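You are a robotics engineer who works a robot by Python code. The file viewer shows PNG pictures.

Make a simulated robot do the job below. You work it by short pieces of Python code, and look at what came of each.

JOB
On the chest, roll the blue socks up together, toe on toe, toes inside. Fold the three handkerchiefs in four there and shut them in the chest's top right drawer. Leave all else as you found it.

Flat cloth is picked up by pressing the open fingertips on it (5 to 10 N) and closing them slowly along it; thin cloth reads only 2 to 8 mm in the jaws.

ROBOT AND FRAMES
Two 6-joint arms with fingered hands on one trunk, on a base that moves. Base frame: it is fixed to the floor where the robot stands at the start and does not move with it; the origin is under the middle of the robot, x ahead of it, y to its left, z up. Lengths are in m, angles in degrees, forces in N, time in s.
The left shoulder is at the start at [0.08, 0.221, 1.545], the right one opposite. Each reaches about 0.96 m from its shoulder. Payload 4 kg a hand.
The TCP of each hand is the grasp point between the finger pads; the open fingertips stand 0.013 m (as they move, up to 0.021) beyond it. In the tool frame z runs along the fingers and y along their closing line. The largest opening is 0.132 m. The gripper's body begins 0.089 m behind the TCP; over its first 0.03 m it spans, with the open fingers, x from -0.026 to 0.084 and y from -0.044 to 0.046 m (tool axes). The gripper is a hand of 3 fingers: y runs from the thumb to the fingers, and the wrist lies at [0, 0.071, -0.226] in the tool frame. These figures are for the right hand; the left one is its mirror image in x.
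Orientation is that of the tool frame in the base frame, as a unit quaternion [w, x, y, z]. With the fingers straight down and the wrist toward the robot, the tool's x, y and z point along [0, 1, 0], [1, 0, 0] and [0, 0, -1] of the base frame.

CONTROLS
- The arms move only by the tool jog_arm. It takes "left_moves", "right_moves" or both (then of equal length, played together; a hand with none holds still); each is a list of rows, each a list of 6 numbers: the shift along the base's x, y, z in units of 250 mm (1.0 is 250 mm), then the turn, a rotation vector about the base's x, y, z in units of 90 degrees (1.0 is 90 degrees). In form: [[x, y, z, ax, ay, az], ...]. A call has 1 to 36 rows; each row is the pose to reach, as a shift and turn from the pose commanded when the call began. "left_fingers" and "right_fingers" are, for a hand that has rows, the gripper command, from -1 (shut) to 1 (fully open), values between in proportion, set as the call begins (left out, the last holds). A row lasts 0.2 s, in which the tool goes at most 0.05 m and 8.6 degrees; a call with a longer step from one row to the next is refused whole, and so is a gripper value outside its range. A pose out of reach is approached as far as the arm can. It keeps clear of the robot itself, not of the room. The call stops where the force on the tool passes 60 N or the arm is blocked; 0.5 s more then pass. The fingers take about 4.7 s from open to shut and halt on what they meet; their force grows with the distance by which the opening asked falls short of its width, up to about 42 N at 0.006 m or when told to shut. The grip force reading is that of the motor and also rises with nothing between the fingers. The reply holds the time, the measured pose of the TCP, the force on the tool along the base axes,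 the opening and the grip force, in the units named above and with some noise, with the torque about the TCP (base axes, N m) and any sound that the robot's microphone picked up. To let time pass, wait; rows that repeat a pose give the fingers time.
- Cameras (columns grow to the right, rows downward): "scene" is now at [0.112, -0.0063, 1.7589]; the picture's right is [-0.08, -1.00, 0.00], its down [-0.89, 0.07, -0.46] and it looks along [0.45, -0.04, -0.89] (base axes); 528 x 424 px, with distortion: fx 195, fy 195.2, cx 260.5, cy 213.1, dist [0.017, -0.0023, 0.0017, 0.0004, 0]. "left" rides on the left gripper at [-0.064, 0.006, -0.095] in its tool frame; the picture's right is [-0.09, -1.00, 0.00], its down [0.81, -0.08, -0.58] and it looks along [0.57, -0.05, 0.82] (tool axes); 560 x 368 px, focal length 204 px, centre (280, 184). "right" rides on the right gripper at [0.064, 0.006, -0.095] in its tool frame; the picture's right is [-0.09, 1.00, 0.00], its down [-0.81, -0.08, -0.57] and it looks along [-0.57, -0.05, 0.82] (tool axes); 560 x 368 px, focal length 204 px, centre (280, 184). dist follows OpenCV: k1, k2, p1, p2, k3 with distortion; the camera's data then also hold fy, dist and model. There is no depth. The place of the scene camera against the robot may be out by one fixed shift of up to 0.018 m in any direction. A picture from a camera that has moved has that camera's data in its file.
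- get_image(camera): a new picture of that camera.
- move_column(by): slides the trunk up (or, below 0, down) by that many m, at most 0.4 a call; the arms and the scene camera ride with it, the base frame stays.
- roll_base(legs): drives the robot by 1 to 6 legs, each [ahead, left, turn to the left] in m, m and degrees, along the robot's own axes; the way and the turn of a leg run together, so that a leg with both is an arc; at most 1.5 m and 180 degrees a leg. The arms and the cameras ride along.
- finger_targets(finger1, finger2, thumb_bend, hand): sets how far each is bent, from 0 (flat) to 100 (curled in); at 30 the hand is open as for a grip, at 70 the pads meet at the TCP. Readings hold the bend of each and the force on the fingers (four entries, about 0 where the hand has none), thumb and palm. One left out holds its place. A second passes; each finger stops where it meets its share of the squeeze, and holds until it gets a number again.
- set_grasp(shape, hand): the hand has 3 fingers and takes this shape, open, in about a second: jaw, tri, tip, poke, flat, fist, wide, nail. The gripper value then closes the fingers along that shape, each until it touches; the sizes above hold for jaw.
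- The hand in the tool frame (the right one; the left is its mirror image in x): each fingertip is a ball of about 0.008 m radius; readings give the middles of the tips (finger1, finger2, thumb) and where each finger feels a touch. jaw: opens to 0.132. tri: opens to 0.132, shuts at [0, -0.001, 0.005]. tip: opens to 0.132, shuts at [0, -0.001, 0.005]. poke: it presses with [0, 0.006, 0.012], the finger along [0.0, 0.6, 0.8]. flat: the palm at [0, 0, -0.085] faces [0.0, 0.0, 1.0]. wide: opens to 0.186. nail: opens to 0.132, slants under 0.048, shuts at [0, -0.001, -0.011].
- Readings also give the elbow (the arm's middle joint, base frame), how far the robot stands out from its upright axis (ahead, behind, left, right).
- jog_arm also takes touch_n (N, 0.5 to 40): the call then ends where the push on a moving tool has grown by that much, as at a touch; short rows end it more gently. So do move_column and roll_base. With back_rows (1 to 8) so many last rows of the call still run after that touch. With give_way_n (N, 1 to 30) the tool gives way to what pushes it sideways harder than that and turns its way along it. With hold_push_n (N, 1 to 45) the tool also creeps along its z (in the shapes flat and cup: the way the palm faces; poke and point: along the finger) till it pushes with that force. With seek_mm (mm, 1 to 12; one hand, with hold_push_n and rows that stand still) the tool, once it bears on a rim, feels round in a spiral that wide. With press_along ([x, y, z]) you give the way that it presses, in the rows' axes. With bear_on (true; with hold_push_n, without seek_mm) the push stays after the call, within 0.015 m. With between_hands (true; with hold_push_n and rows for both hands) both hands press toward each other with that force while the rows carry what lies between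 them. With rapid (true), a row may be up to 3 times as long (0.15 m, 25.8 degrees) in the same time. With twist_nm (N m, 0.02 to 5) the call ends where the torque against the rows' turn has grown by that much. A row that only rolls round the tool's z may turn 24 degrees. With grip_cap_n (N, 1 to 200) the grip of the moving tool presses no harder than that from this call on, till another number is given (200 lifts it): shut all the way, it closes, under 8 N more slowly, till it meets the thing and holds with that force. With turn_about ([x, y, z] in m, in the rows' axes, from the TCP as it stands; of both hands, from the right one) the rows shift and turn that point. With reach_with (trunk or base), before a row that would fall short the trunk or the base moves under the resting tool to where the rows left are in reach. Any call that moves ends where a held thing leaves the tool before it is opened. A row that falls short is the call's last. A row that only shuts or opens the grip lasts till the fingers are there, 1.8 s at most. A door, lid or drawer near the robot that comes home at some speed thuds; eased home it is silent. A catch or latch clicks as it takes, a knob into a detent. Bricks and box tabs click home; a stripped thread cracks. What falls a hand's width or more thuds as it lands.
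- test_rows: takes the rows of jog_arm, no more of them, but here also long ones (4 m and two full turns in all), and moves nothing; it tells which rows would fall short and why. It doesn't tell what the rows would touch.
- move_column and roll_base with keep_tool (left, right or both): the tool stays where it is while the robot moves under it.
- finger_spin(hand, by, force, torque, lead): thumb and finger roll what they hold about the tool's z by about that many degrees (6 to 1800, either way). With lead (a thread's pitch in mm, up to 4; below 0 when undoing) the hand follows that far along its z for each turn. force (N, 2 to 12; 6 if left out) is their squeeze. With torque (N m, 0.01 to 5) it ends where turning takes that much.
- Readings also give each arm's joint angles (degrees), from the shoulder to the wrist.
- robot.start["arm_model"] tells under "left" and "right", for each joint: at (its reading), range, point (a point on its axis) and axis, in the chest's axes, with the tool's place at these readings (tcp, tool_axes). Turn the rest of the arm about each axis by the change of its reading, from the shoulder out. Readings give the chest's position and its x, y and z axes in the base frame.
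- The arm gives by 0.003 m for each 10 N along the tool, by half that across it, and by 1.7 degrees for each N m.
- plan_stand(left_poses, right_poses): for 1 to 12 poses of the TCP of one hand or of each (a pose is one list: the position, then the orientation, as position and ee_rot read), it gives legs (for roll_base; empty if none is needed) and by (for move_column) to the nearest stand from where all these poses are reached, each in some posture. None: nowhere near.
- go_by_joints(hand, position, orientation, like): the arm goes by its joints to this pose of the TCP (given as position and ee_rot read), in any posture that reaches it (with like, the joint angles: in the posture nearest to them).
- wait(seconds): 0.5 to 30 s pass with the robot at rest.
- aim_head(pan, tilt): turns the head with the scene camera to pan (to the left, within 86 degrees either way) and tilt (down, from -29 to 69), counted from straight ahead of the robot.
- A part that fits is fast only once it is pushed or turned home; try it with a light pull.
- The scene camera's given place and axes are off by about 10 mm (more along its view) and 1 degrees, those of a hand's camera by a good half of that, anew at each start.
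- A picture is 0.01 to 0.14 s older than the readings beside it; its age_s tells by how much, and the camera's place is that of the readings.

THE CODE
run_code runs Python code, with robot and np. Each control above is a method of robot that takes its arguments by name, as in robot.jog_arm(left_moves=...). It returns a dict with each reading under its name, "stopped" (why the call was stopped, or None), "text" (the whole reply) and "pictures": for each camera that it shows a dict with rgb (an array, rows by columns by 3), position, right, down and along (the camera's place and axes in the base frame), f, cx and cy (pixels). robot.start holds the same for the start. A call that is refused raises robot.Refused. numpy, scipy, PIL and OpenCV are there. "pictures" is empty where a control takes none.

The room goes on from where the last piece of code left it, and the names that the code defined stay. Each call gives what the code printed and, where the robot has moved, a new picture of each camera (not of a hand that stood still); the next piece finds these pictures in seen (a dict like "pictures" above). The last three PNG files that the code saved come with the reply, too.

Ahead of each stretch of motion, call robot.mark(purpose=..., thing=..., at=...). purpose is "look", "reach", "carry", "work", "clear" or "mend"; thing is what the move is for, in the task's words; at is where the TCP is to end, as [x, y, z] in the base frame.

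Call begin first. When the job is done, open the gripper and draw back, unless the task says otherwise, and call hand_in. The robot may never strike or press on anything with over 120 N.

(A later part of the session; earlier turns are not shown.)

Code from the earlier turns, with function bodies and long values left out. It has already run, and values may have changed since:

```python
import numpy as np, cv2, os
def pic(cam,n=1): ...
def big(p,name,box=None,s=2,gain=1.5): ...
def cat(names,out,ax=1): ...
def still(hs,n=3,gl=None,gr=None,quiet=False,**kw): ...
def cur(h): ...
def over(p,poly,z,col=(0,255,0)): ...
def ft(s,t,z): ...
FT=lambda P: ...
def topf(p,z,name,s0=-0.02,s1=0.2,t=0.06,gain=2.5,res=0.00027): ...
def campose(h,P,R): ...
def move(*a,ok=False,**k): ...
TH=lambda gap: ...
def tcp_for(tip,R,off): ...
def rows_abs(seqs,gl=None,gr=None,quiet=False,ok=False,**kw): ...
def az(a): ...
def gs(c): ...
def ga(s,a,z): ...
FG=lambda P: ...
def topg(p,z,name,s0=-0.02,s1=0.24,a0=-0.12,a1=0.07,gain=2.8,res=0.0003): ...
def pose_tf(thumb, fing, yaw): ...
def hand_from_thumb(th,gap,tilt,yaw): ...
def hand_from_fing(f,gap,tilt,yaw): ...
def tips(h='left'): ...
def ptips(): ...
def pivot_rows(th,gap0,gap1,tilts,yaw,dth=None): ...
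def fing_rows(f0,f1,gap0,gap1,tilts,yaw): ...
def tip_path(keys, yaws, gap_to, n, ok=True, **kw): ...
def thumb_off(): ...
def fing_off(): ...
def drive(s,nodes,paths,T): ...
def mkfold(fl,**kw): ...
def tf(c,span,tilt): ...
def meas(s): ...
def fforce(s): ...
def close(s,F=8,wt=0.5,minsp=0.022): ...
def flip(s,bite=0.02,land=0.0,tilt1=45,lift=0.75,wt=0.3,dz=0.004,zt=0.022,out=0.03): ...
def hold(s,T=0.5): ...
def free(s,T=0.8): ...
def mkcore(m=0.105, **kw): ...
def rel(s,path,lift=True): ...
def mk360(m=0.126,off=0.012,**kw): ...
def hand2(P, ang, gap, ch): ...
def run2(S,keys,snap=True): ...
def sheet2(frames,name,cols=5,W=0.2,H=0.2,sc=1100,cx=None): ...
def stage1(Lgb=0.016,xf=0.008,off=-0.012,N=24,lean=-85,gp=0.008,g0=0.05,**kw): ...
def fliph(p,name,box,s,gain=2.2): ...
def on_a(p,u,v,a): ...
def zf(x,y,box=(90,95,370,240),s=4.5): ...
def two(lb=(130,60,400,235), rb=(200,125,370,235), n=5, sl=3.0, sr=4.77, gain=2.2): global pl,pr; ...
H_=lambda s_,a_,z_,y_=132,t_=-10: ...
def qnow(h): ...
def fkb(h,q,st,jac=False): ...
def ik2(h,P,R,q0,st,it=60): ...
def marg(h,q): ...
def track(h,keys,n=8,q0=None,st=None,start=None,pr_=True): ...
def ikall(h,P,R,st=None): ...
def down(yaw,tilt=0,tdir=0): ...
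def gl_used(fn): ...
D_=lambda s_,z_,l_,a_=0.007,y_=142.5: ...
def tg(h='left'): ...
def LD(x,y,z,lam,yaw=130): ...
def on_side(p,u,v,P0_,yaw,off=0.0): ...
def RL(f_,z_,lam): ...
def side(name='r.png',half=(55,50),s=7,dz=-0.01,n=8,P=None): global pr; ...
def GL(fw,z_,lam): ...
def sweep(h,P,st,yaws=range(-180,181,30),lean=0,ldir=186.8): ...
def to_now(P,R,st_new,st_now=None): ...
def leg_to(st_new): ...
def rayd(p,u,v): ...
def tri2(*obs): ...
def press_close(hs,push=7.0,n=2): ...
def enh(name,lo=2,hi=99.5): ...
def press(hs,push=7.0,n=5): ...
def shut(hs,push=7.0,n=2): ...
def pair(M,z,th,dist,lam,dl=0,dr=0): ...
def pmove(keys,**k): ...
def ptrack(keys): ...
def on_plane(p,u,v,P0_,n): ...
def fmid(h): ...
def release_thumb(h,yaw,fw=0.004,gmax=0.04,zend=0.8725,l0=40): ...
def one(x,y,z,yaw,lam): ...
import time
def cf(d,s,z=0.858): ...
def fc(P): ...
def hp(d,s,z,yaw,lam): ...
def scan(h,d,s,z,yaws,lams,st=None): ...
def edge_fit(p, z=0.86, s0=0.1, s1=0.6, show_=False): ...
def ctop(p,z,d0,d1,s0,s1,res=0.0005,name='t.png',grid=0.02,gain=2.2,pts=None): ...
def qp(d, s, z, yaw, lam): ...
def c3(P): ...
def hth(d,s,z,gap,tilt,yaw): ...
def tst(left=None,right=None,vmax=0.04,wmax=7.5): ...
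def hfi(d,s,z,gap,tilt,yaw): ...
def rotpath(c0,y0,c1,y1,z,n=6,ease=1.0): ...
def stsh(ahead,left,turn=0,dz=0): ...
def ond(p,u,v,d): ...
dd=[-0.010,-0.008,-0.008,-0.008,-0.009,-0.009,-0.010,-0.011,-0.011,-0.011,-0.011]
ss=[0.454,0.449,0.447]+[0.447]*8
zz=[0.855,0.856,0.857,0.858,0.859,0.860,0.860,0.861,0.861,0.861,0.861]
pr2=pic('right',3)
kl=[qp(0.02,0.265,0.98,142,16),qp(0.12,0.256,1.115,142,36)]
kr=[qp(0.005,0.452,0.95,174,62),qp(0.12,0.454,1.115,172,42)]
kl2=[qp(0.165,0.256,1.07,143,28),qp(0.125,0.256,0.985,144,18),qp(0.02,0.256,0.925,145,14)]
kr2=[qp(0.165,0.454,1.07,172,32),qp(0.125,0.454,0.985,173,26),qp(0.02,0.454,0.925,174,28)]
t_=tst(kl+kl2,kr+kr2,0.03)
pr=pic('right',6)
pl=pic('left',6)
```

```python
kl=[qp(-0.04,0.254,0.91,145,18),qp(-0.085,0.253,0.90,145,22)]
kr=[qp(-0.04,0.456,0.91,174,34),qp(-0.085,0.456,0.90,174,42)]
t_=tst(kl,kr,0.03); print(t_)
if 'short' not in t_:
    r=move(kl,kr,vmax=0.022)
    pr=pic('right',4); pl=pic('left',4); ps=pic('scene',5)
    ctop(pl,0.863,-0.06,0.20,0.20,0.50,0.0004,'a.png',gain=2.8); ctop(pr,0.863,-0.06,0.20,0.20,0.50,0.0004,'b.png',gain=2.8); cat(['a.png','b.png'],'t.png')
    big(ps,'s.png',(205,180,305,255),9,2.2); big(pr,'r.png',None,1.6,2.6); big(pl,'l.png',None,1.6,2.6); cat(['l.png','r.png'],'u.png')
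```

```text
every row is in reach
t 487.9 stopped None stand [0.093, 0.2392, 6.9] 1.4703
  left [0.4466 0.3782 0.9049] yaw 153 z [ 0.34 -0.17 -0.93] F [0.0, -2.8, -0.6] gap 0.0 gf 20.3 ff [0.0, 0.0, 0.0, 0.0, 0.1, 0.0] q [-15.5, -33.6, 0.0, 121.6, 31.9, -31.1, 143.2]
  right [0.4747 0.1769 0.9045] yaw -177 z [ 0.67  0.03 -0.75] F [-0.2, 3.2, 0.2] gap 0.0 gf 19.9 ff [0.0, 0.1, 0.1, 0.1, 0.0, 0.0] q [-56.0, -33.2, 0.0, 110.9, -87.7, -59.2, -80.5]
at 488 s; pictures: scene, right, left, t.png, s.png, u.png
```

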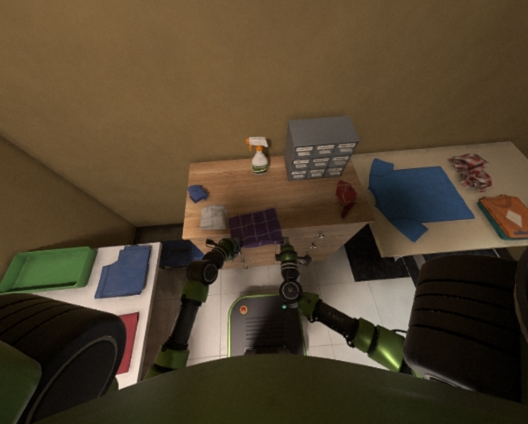

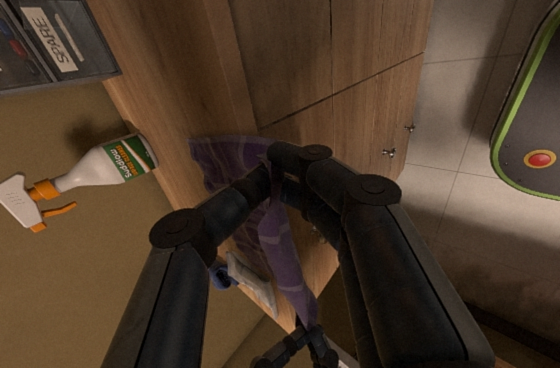

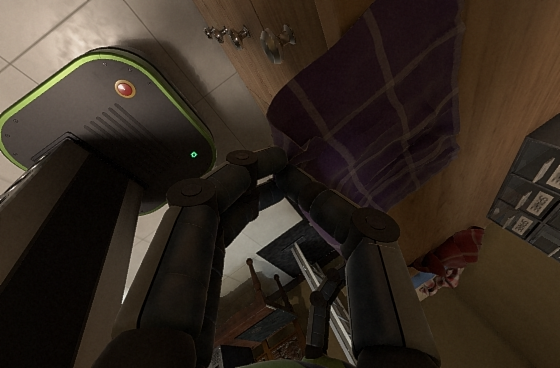

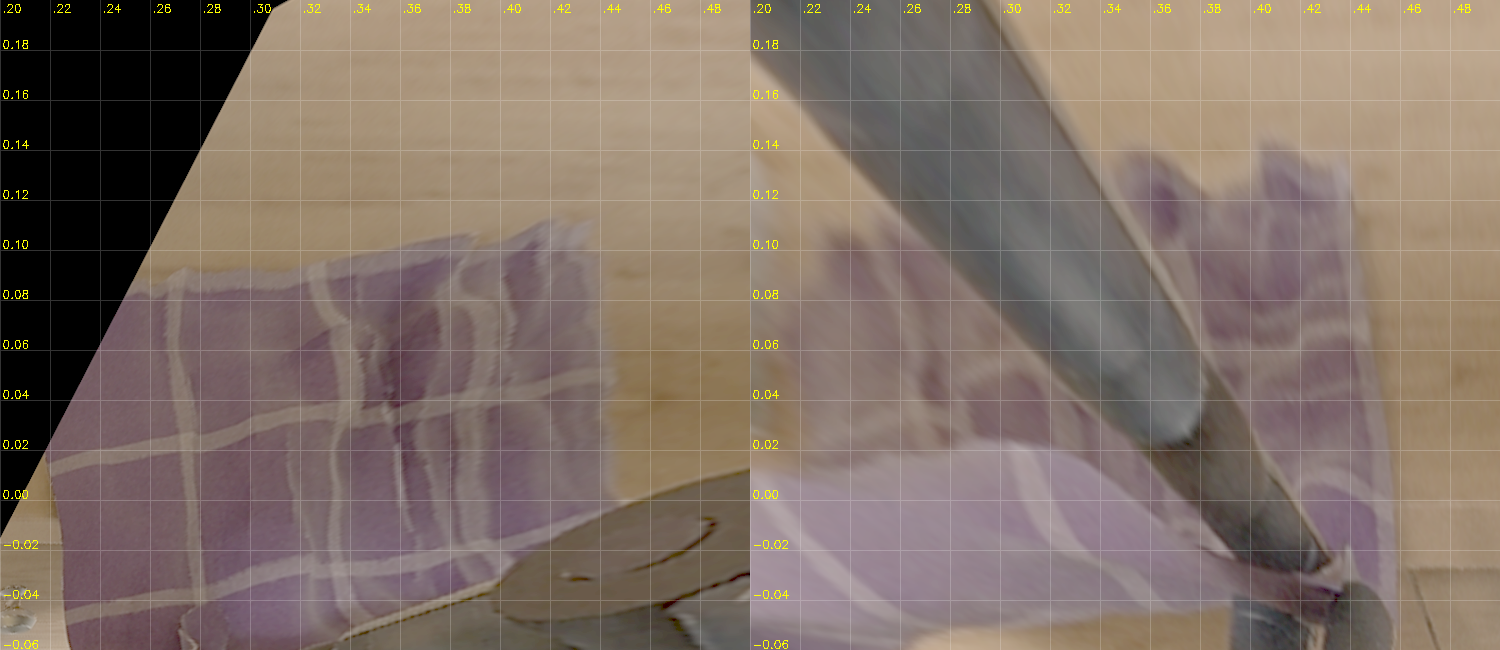

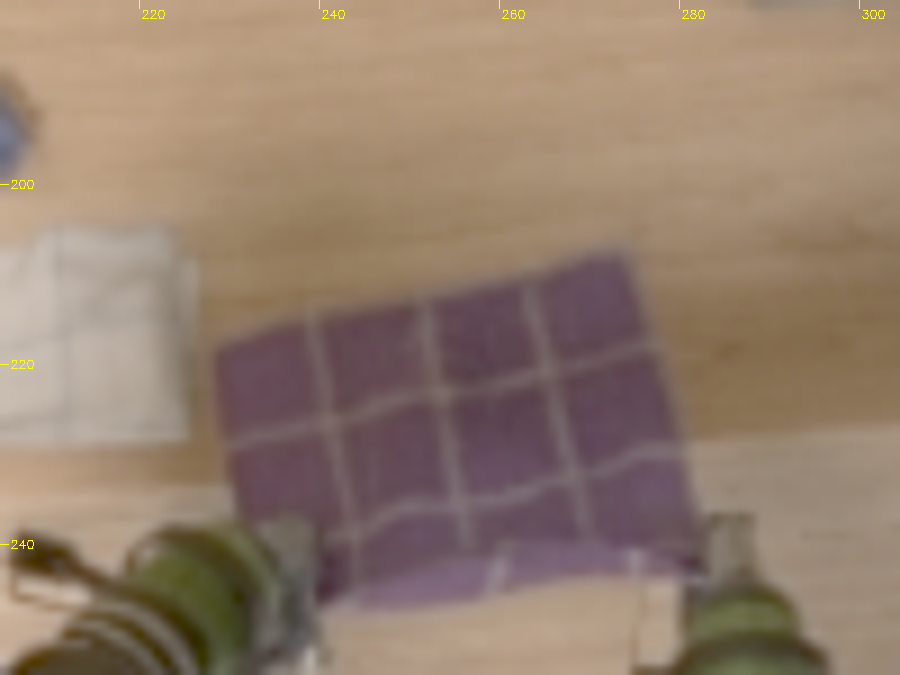

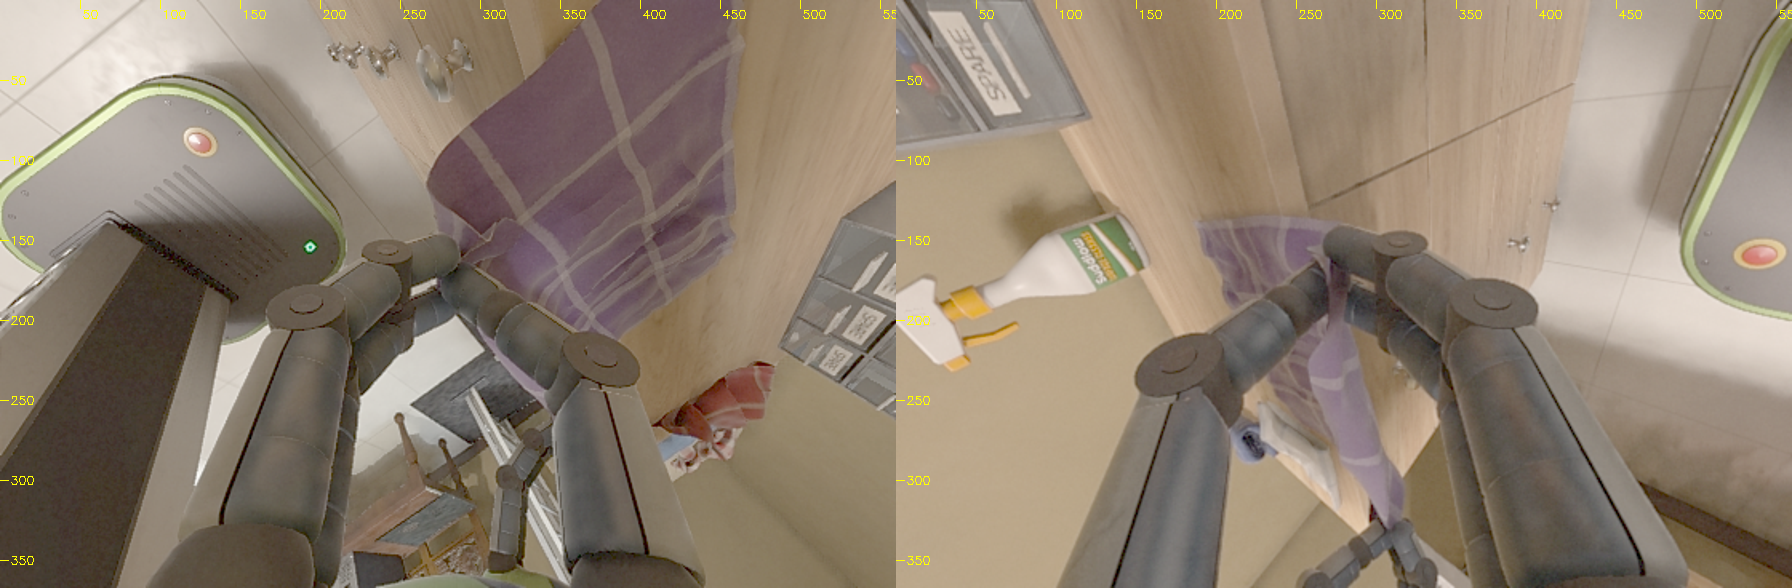

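```python
robot.mark(purpose='mend',thing='purple handkerchief',at=list(cf(-0.01,0.36,0.905)))
K=[(-0.035,1.0,28,46),(0.04,1.11,40,50),(0.16,1.125,38,42),(0.24,1.105,32,34),(0.225,1.04,24,28),(0.155,0.96,16,26),(0.065,0.91,14,28),(-0.015,0.903,16,34)]
off=[(0.008,-0.018),(0.0,-0.022),(0,-0.022),(0,-0.022),(0.005,-0.02),(0.018,-0.012),(0.026,-0.002),(0.028,0)]
kl=[qp(d+o[0],0.268,z+o[1],143,ll) for (d,z,ll,lr),o in zip(K,off)]
kr=[qp(d,0.466,z,172,lr) for (d,z,ll,lr) in K]
track('left',kl); track('right',kr); t_=tst(kl,kr,0.032); print(t_)
if 'short' not in t_:
    r=move(kl,kr,vmax=0.032)
    time.sleep(0.5)
    pr=pic('right',4); pl=pic('left',4); ps=pic('scene',5)
    ctop(pl,0.863,-0.02,0.26,0.20,0.50,0.0004,'a.png',gain=2.8); ctop(pr,0.863,-0.02,0.26,0.20,0.50,0.0004,'b.png',gain=2.8); cat(['a.png','b.png'],'t.png')
    big(ps,'s.png',(205,175,305,250),9,2.2); big(pr,'r.png',None,1.6,2.6); big(pl,'l.png',None,1.6,2.6); cat(['l.png','r.png'],'u.png')
```

```text
left [0.507 0.372 0.986] [-11 -26 128  35 -42 143] err 0.000 dq 2 margin 19 elbow [0.02 0.48 1.12] wrist [0.36 0.45 1.15]
   left [0.572 0.382 1.092] [ -5 -17 133  43 -47 142] err 0.000 dq 1 margin 14 elbow [0.08 0.47 1.1 ] wrist [0.4  0.48 1.22]
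   left [0.691 0.399 1.107] [ -3   4 117  41 -53 145] err 0.000 dq 3 margin 16 elbow [0.21 0.47 1.1 ] wrist [0.52 0.49 1.24]
   left [0.771 0.411 1.087] [ -4  17 100  38 -54 144] err 0.000 dq 2 margin 27 elbow [0.29 0.48 1.12] wrist [0.61 0.5  1.24]
   left [0.761 0.409 1.025] [ -5  17  93  34 -54 144] err 0.000 dq 1 margin 28 elbow [0.29 0.47 1.12] wrist [0.62 0.48 1.2 ]
   left [0.706 0.4   0.953] [ -8  10  93  29 -54 146] err 0.000 dq 1 margin 26 elbow [0.25 0.47 1.11] wrist [0.59 0.46 1.15]
   left [0.625 0.389 0.913] [-10  -2 101  26 -52 147] err 0.000 dq 2 margin 25 elbow [0.17 0.47 1.09] wrist [0.52 0.45 1.11]
   left [0.547 0.377 0.908] [-13 -14 112  26 -47 148] err 0.000 dq 2 margin 24 elbow [0.09 0.48 1.1 ] wrist [0.43 0.44 1.11]
   right [0.526 0.174 1.003] [-44 -31 124 -82 -51 -97] err 0.000 dq 2 margin 23 elbow [ 0.1  -0.09  1.13] wrist [0.31 0.17 1.11]
   right [0.6   0.185 1.113] [ -33  -20  133  -65  -45 -124] err 0.000 dq 3 margin 14 elbow [ 0.13 -0.03  1.11] wrist [0.38 0.18 1.2 ]
   right [0.719 0.202 1.129] [ -21    2  121  -38  -49 -148] err 0.000 dq 4 margin 15 elbow [0.24 0.05 1.1 ] wrist [0.52 0.2  1.25]
   right [0.799 0.214 1.109] [ -17   15  104  -29  -51 -154] err 0.000 dq 2 margin 18 elbow [0.33 0.09 1.12] wrist [0.61 0.21 1.26]
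   right [0.785 0.211 1.044] [ -16   13   99  -28  -50 -152] err 0.000 dq 1 margin 19 elbow [0.31 0.08 1.11] wrist [0.62 0.21 1.21]
   right [0.715 0.201 0.964] [ -19    2  101  -34  -44 -143] err 0.000 dq 2 margin 21 elbow [0.24 0.05 1.1 ] wrist [0.55 0.2  1.14]
   right [0.626 0.188 0.914] [ -24  -12  106  -48  -40 -127] err 0.000 dq 3 margin 30 elbow [0.16 0.01 1.1 ] wrist [0.46 0.19 1.08]
   right [0.547 0.177 0.907] [ -35  -25  111  -70  -43 -102] err 0.000 dq 3 margin 36 elbow [ 0.11 -0.05  1.11] wrist [0.36 0.18 1.05]
every row is in reach
t 494.4 stopped None stand [0.093, 0.2392, 6.9] 1.4703
  left [0.5473 0.378  0.908 ] yaw 151 z [ 0.25 -0.13 -0.96] F [-0.5, -1.6, -0.2] gap 0.0 gf 19.6 ff [0.1, 0.1, 0.0, 0.0, 0.1, 0.0] q [-12.9, -15.0, 0.0, 112.5, 25.9, -46.4, 148.5]
  right [0.5462 0.1771 0.9071] yaw -180 z [ 0.56  0.01 -0.83] F [0.2, 1.4, -0.5] gap 0.0 gf 8.9 ff [0.0, 0.0, 0.1, 0.0, 0.0, 0.0] q [-35.1, -25.2, 0.0, 111.6, -69.8, -42.6, -102.4]
at 494 s; pictures: scene, right, left, t.png, s.png, u.png
```

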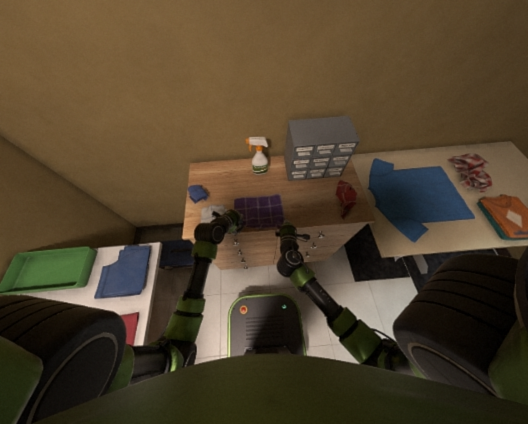

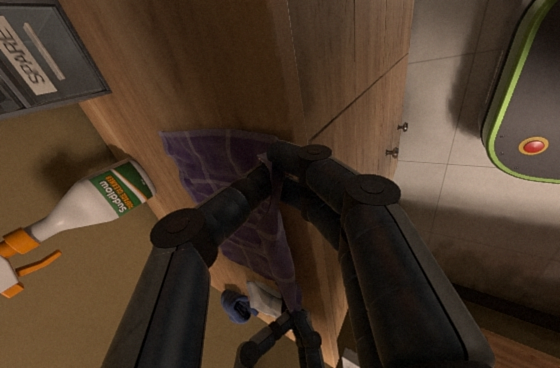

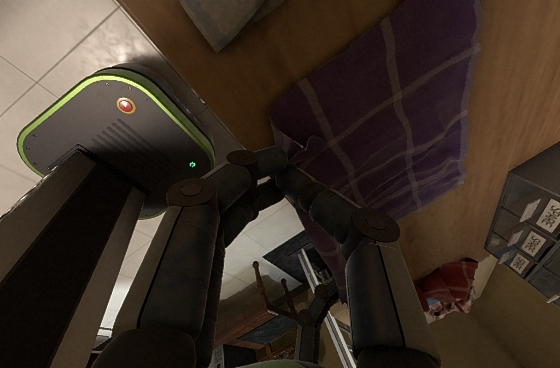

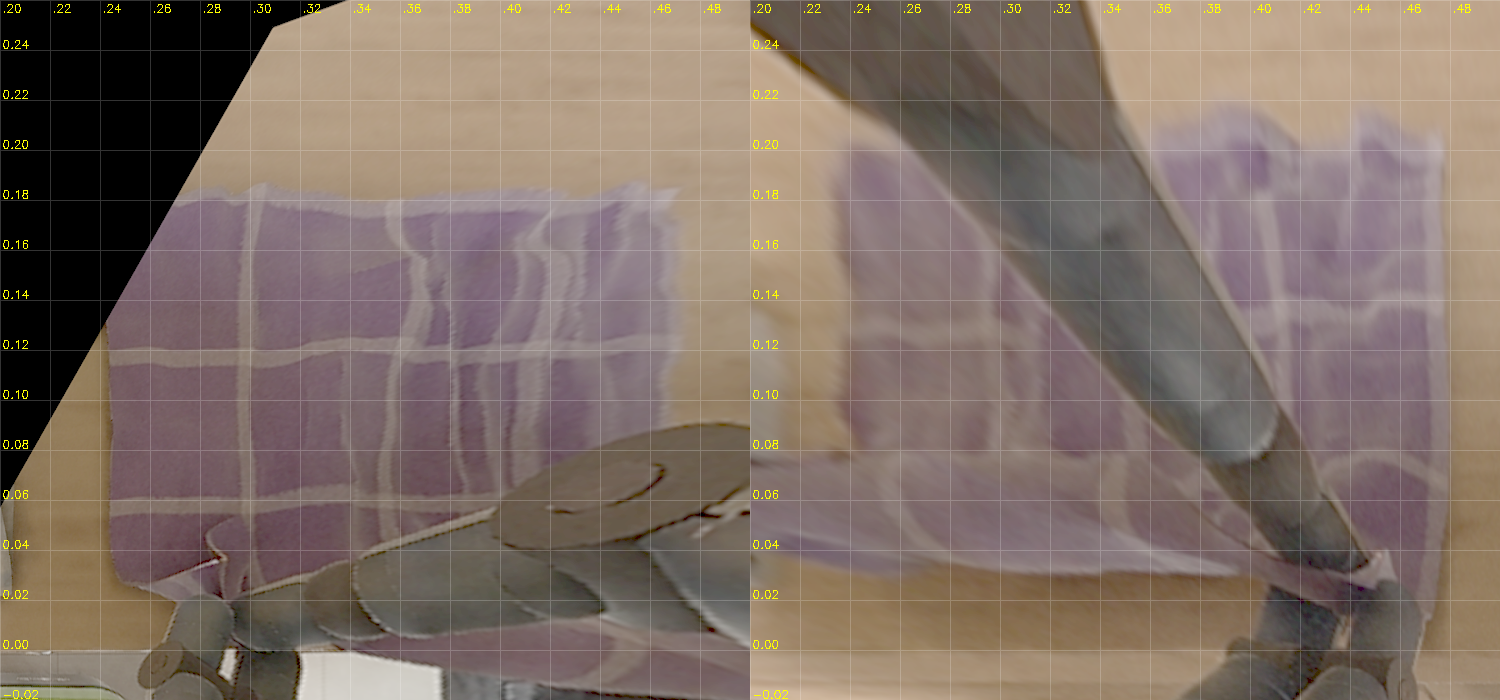

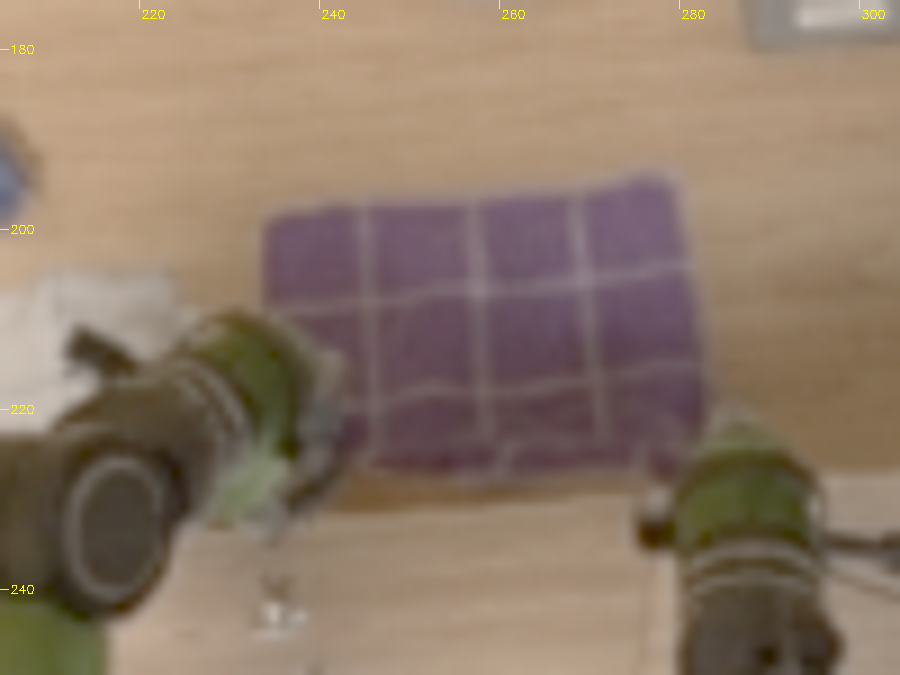

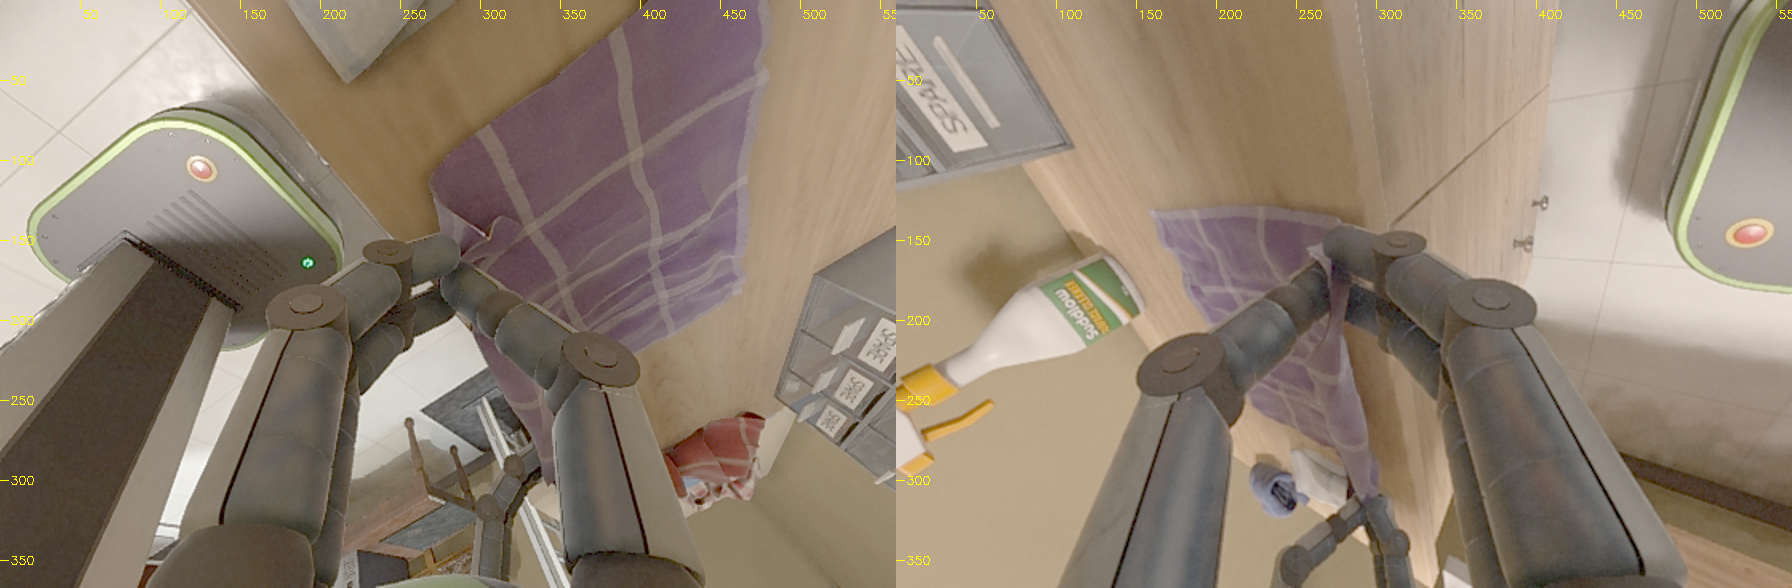

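```python
robot.mark(purpose='work',thing='purple handkerchief',at=list(cf(0.15,0.365,0.884)))
kl=[qp(0.035,0.268,0.937,144,12),qp(0.075,0.268,0.947,145,2),qp(0.110,0.268,0.92,146,-5),qp(0.130,0.268,0.884,146,-8)]
kr=[qp(0.03,0.465,0.948,172,22),qp(0.09,0.465,0.966,172,2),qp(0.128,0.465,0.927,172,-12),qp(0.152,0.464,0.885,171,-22)]
t_=tst(kl,kr,0.022); print(t_)
if 'short' not in t_:
    r=move(kl,kr,vmax=0.022)
    pr=pic('right',4); pl=pic('left',4); ps=pic('scene',5)
    ctop(pl,0.864,0.0,0.24,0.20,0.48,0.0004,'a.png',gain=2.8); ctop(pr,0.864,0.0,0.24,0.24,0.52,0.0004,'b.png',gain=2.8); cat(['a.png','b.png'],'t.png')
    big(pr,'r.png',None,1.6,2.6); big(pl,'l.png',None,1.6,2.6); cat(['l.png','r.png'],'u.png')
```

```text
every row is in reach
t 497.5 stopped None stand [0.093, 0.2392, 6.9] 1.4703
  left [0.6646 0.3936 0.8886] yaw 154 z [-0.12  0.06 -0.99] F [-0.3, -1.0, 0.2] gap 0.0 gf 20.0 ff [0.1, 0.0, 0.1, 0.1, 0.1, 0.0] q [-14.2, 15.4, 0.0, 81.6, 10.1, -66.4, 160.1]
  right [0.7162 0.2027 0.8894] yaw 180 z [-0.38  0.01 -0.93] F [-0.7, 1.1, 0.0] gap 0.0 gf 9.2 ff [0.0, 0.0, 0.0, 0.1, 0.0, 0.1] q [-10.8, 28.9, 0.0, 61.9, -5.6, -73.6, -160.9]
at 498 s; pictures: scene, right, left, t.png, u.png
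```

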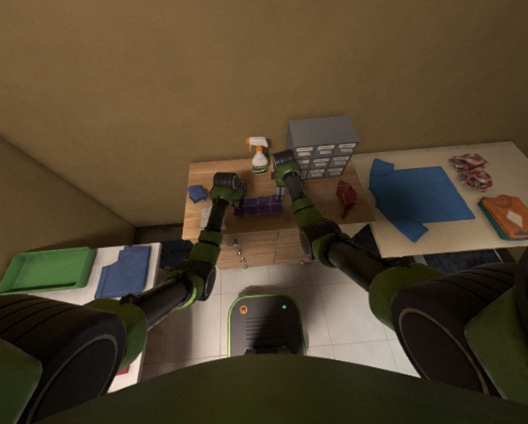

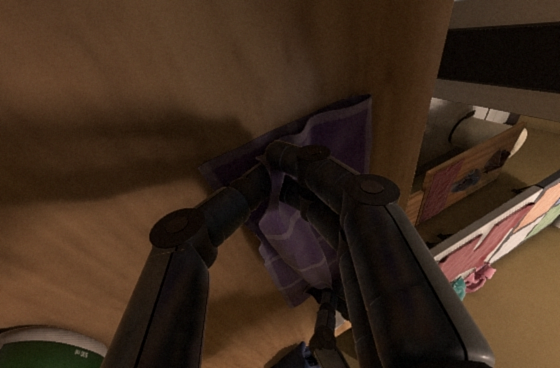

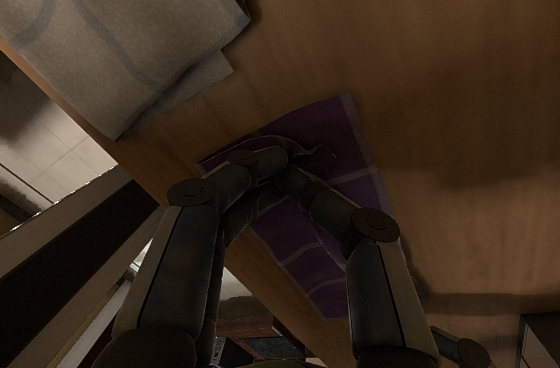

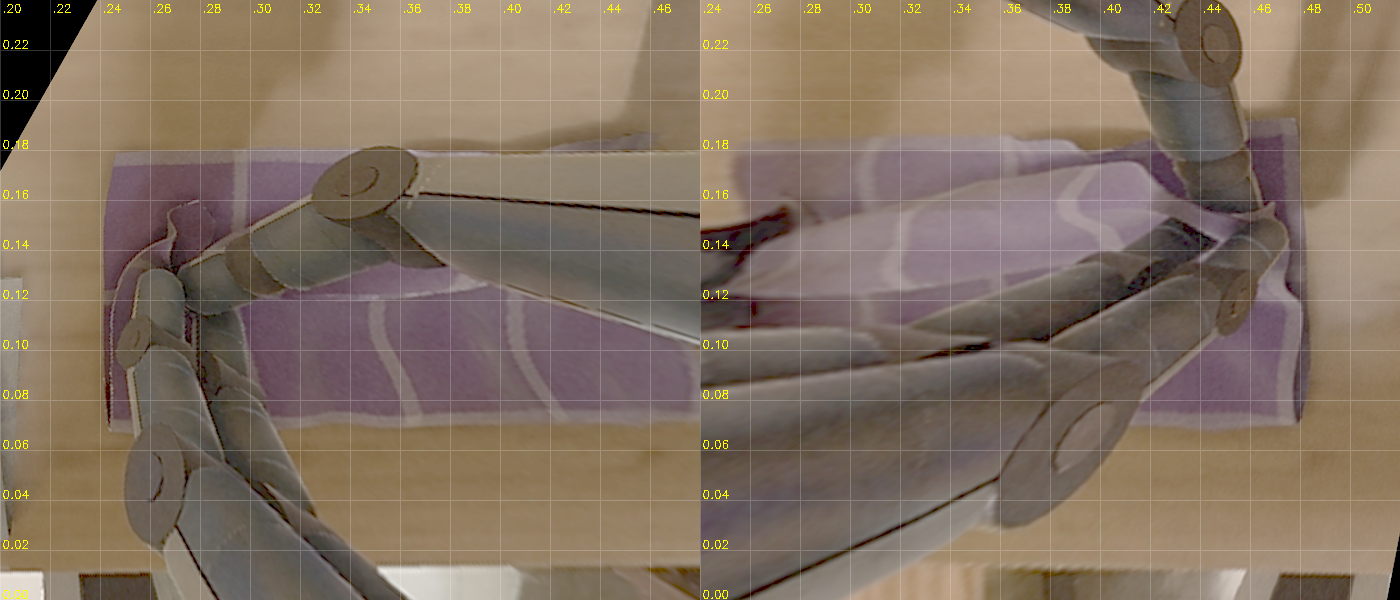

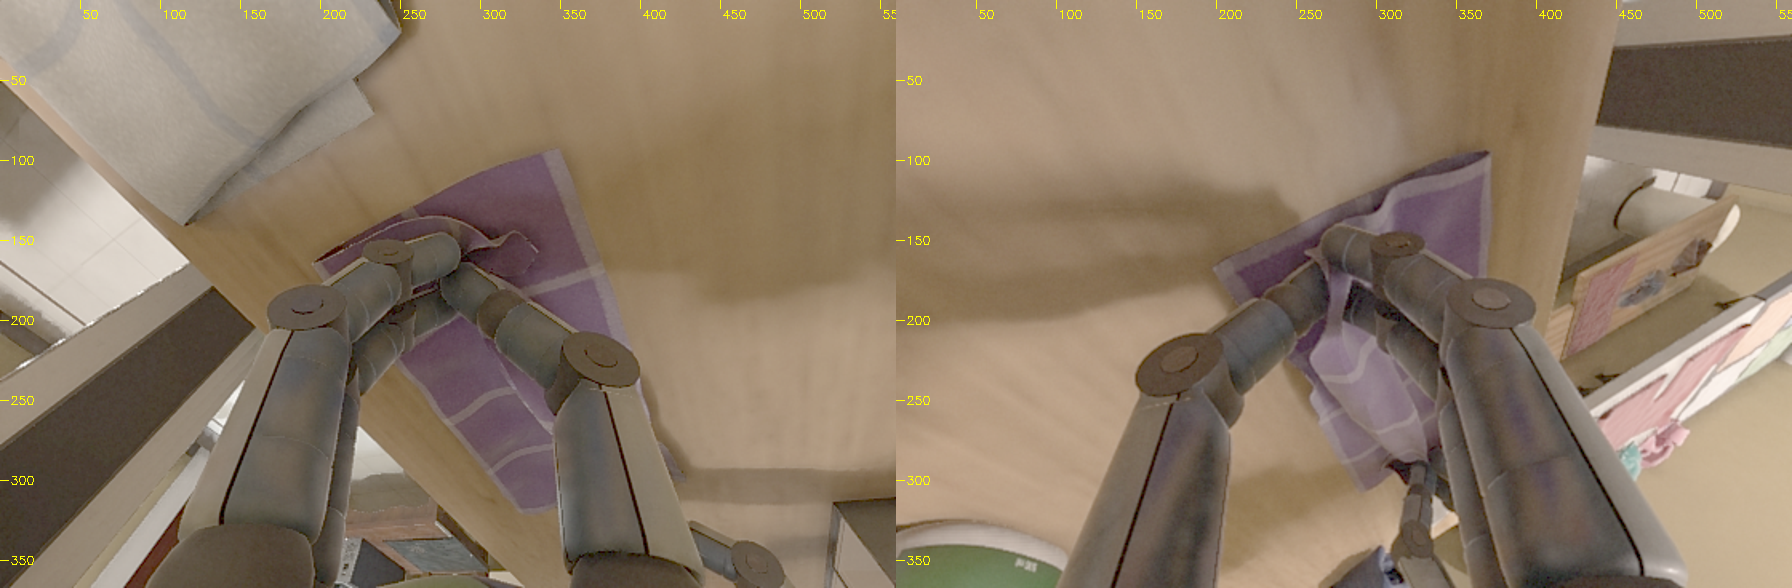

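```python
robot.mark(purpose='clear',thing='purple handkerchief',at=list(cf(0.19,0.365,0.92)))
seqs={}
for h,yw,l0,dsum in (('left',146,8,0.95),('right',171,22,0.9)):
    f0=c3(fmid(h)); print(f0); sq=[]
    ds=np.array([0.0,0.002,0.007,0.015,0.024,0.033,0.042,0.048,0.05,0.05])*dsum
    zs=[f0[2],f0[2]-0.002,0.881,0.879,0.877,0.876,0.876,0.880,0.895,0.915]
    tl=[max(-10,l0-6.8*(k+1)) for k in range(10)]
    for k in range(10): sq.append(hfi(f0[0]+ds[k],f0[1],zs[k],min(0.025,0.0056*(k+1)),tl[k],yw))
    seqs[h]=sq
r=rows_abs(seqs,gl=0.025,gr=0.025)
pr=pic('right',4); pl=pic('left',4); ps=pic('scene',5)
ctop(pl,0.864,0.0,0.24,0.20,0.48,0.0004,'a.png',gain=2.8); ctop(pr,0.864,0.0,0.24,0.24,0.52,0.0004,'b.png',gain=2.8); cat(['a.png','b.png'],'t.png')
big(pr,'r.png',None,1.6,2.6); big(pl,'l.png',None,1.6,2.6); cat(['l.png','r.png'],'u.png'); big(ps,'s.png',(205,175,305,240),9,2.2)
```

```text
[0.1265 0.2655 0.8839]
[0.1493 0.4639 0.8845]
t 500.1 stopped None stand [0.093, 0.2392, 6.9] 1.4703
  left [0.7245 0.395  0.9232] yaw 154 z [ 0.16 -0.07 -0.99] F [-0.8, -0.1, -1.0] gap 0.0258 gf 0.1 ff [0.0, 0.1, 0.0, 0.0, 0.1, 0.0] q [-10.5, 14.7, 0.0, 84.5, 20.7, -53.3, 152.4]
  right [0.7746 0.2088 0.9233] yaw 180 z [ 0.17  0.   -0.99] F [-0.1, 0.0, -0.2] gap 0.0269 gf 0.1 ff [0.1, 0.1, 0.1, 0.0, 0.0, 0.0] q [-14.0, 17.9, 0.0, 80.2, -20.6, -52.2, -152.6]
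at 500 s; pictures: scene, right, left, t.png, u.png, s.png
```

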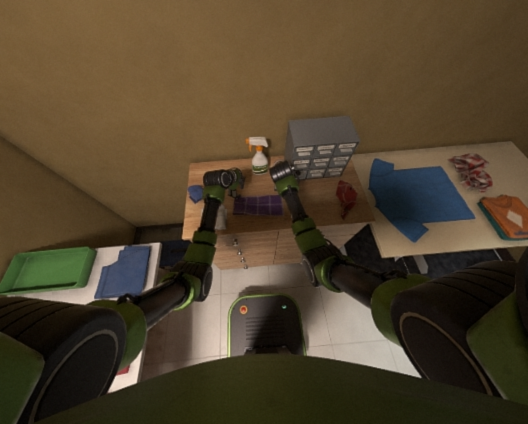

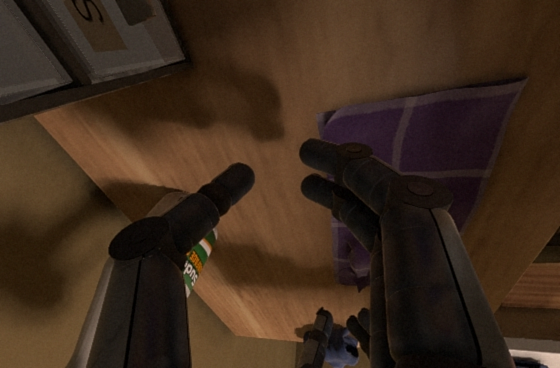

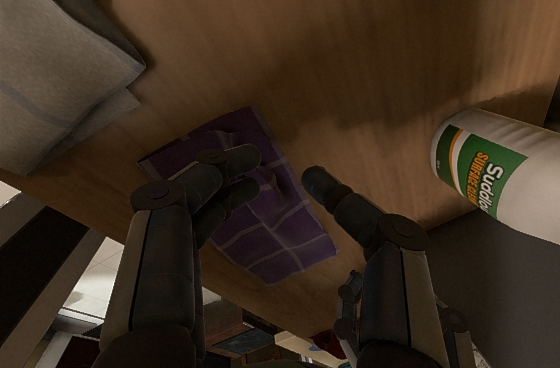

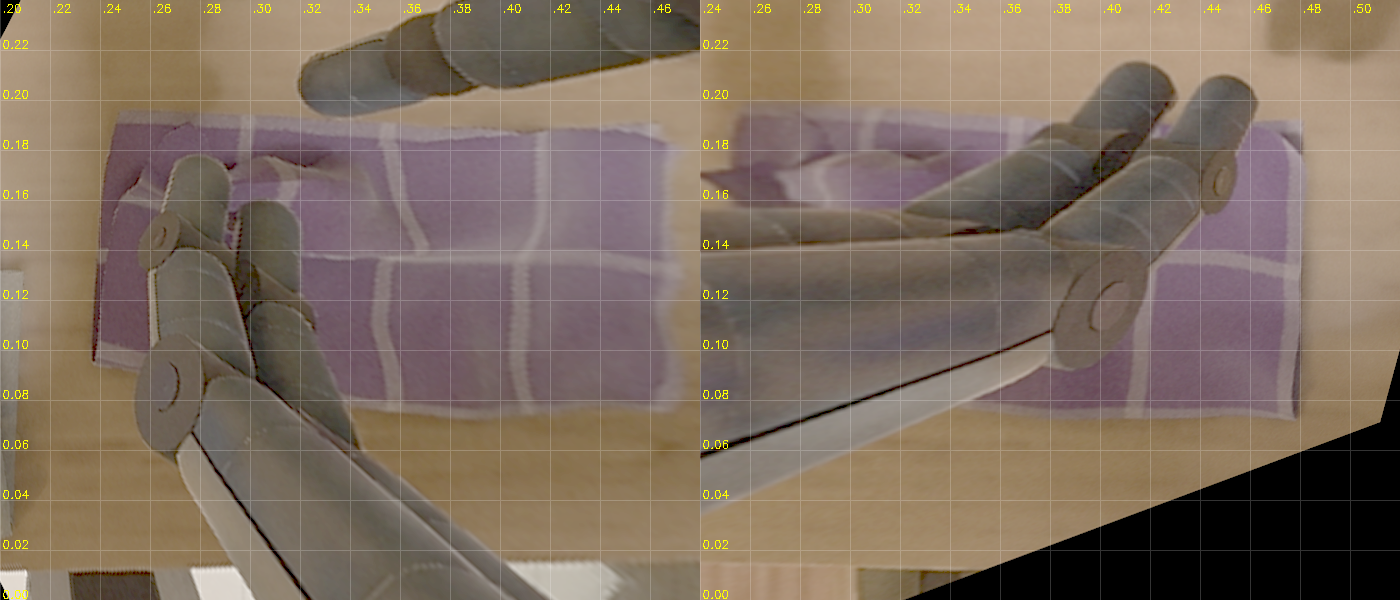

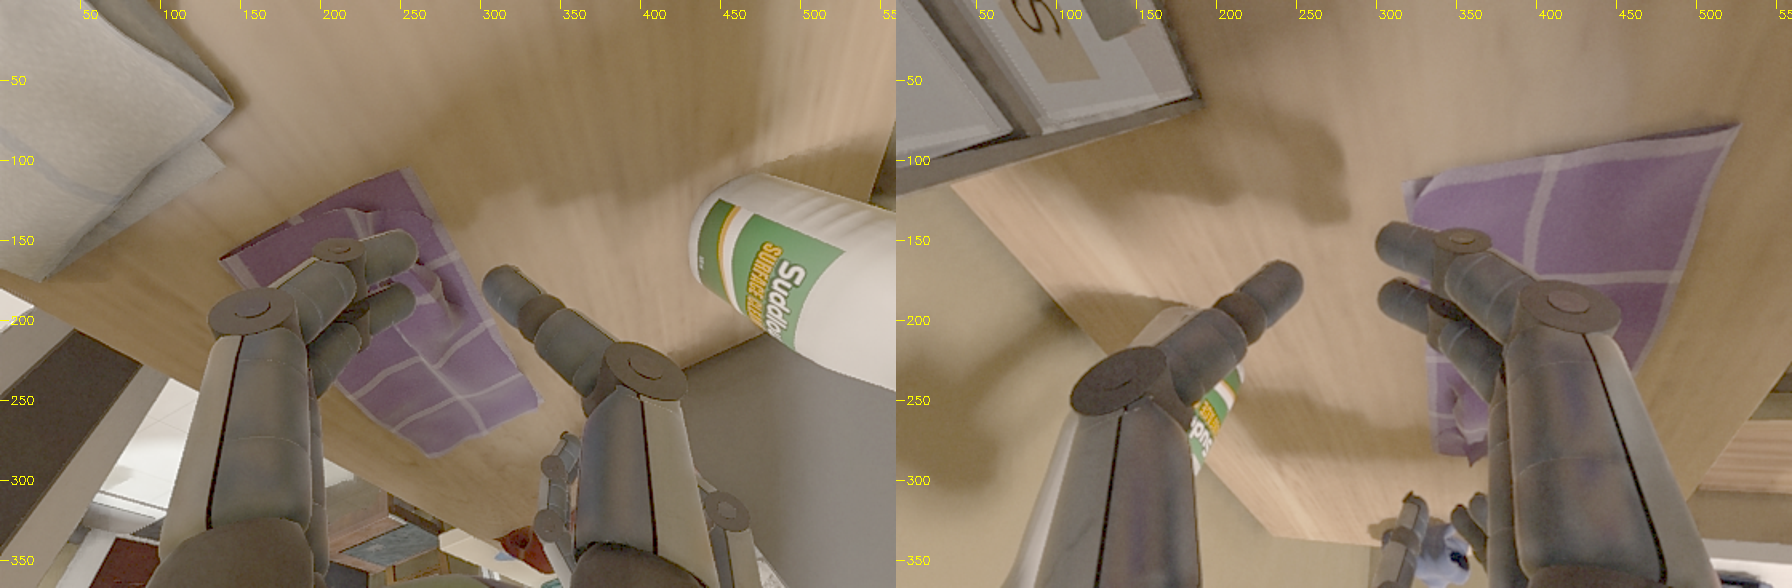

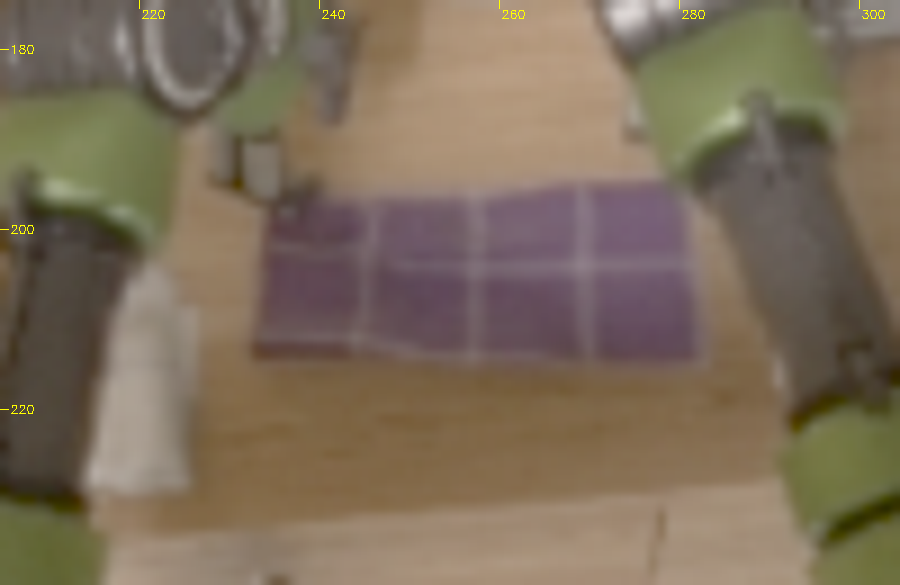

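```python
robot.mark(purpose='reach',thing='purple handkerchief',at=list(cf(0.14,0.29,0.935)))
r=move([hp(0.165,0.28,0.935,120,3),hp(0.135,0.29,0.935,92,0)],None,vmax=0.025,quiet=True)
pl=pic('left',6)
ctop(pl,0.865,0.04,0.24,0.20,0.42,0.0003,'t.png',gain=2.8); big(pl,'l.png',(170,0,430,200),4.5,2.8); enh('l.png',1)
```

```text
at 502 s; pictures: scene, left, t.png, l.png
```

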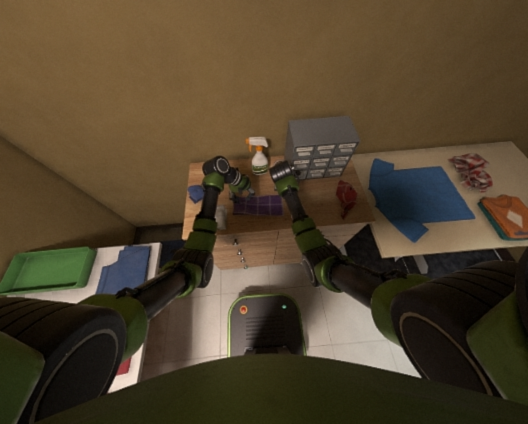

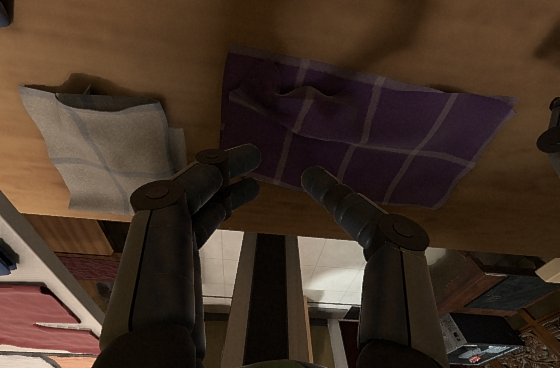

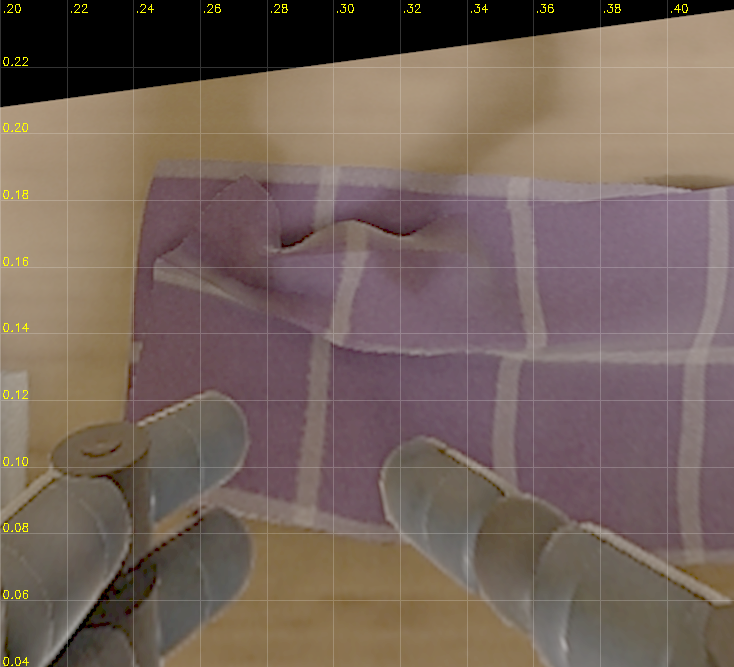

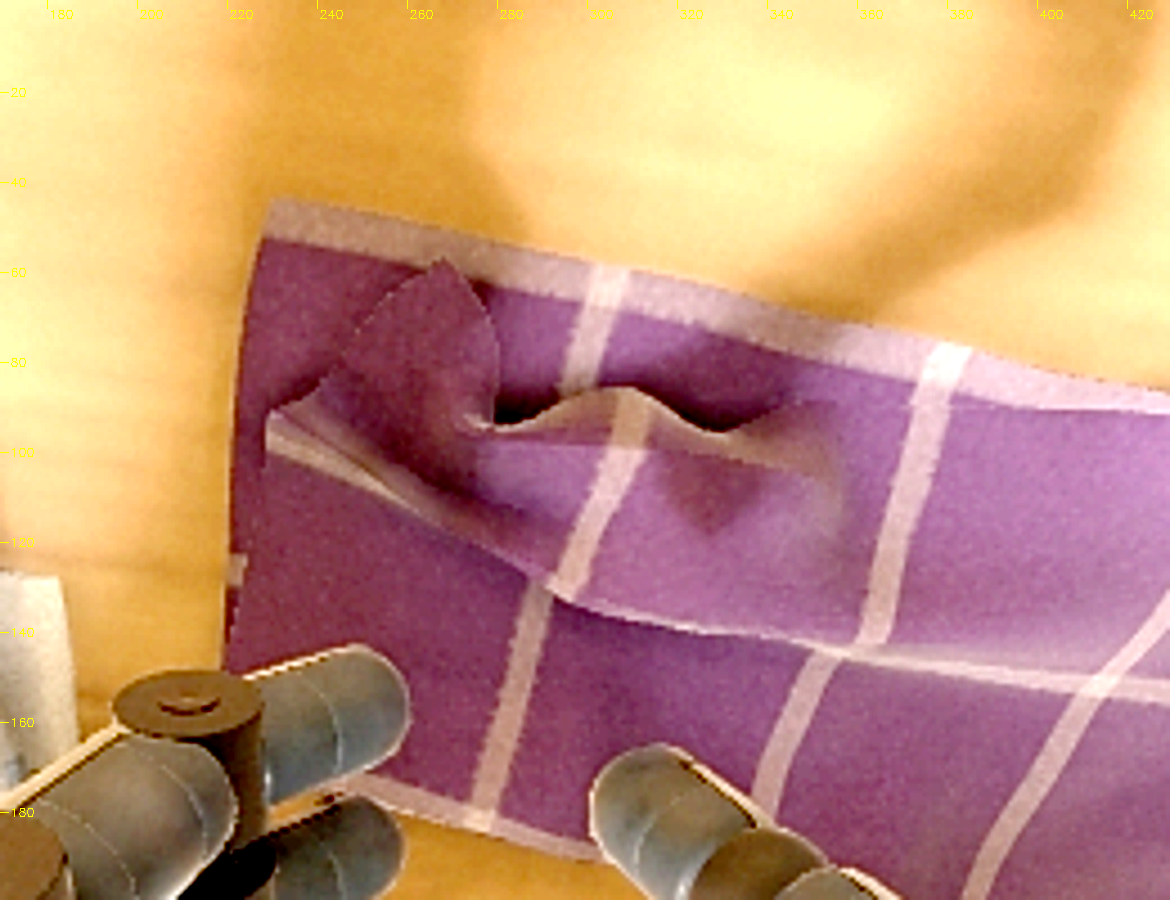

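```python
yw=57; g0=0.072
F0=np.array([0.174,0.273]); u=np.array([np.cos(np.radians(yw)),-np.sin(np.radians(yw))])
T0=F0-(g0+0.0166)*u; print(T0)
robot.mark(purpose='mend',thing='purple handkerchief',at=list(hth(T0[0],T0[1],0.871,g0,0,yw)[0]))
r=move([hth(T0[0],T0[1]-0.01,0.91,g0,0,68),hth(T0[0],T0[1],0.89,g0,0,yw),hth(T0[0],T0[1],0.872,g0,0,yw)],None,gl=g0,vmax=0.02,hold=1,quiet=True)
press(['left'],4.0,3); print([c3(t) for t in tips('left')])
P,R=cur('left')
sq=[(P+R[:,1]*0.0028*min(k+1,4.6),R) for k in range(6)]
r=rows_abs({'left':sq},gl=g0+0.026)
print([c3(t) for t in tips('left')])
P,R=cur('left')
c0=(0.134,0.352)
r=move([(P+[0,0,0.02],R),hp(c0[0]+0.004,c0[1]-0.008,0.905,54,0)],None,gl=0.09,vmax=0.02,quiet=True)
pl=pic('left',6); pr=pic('right',4)
ctop(pl,0.865,0.04,0.24,0.20,0.50,0.0004,'a.png',gain=2.8); ctop(pr,0.865,0.04,0.24,0.20,0.50,0.0004,'b.png',gain=2.8); cat(['a.png','b.png'],'t.png'); big(pl,'l.png',None,2,2.8)
```

```text
[0.1257 0.3473]
pressed {'left': (0.8756, 3.8)}
[array([0.184 , 0.2782, 0.8708]), array([0.1642, 0.2657, 0.8704]), array([0.1264, 0.3473, 0.871 ])]
t 507.1 stopped None stand [0.093, 0.2392, 6.9] 1.4703
  left [0.6953 0.3674 0.8745] yaw 66 z [-0.  0. -1.] F [-0.6, 0.0, 0.4] gap 0.0997 gf 0.0 ff [0.1, 0.0, 0.1, 0.0, 0.0, 0.0] q [-10.8, 33.5, 0.0, 50.1, 37.3, -97.8, 69.9]
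[array([0.2009, 0.2533, 0.8705]), array([0.1804, 0.2384, 0.8709]), array([0.1267, 0.3459, 0.8703])]
at 509 s; pictures: scene, left, t.png, l.png
```

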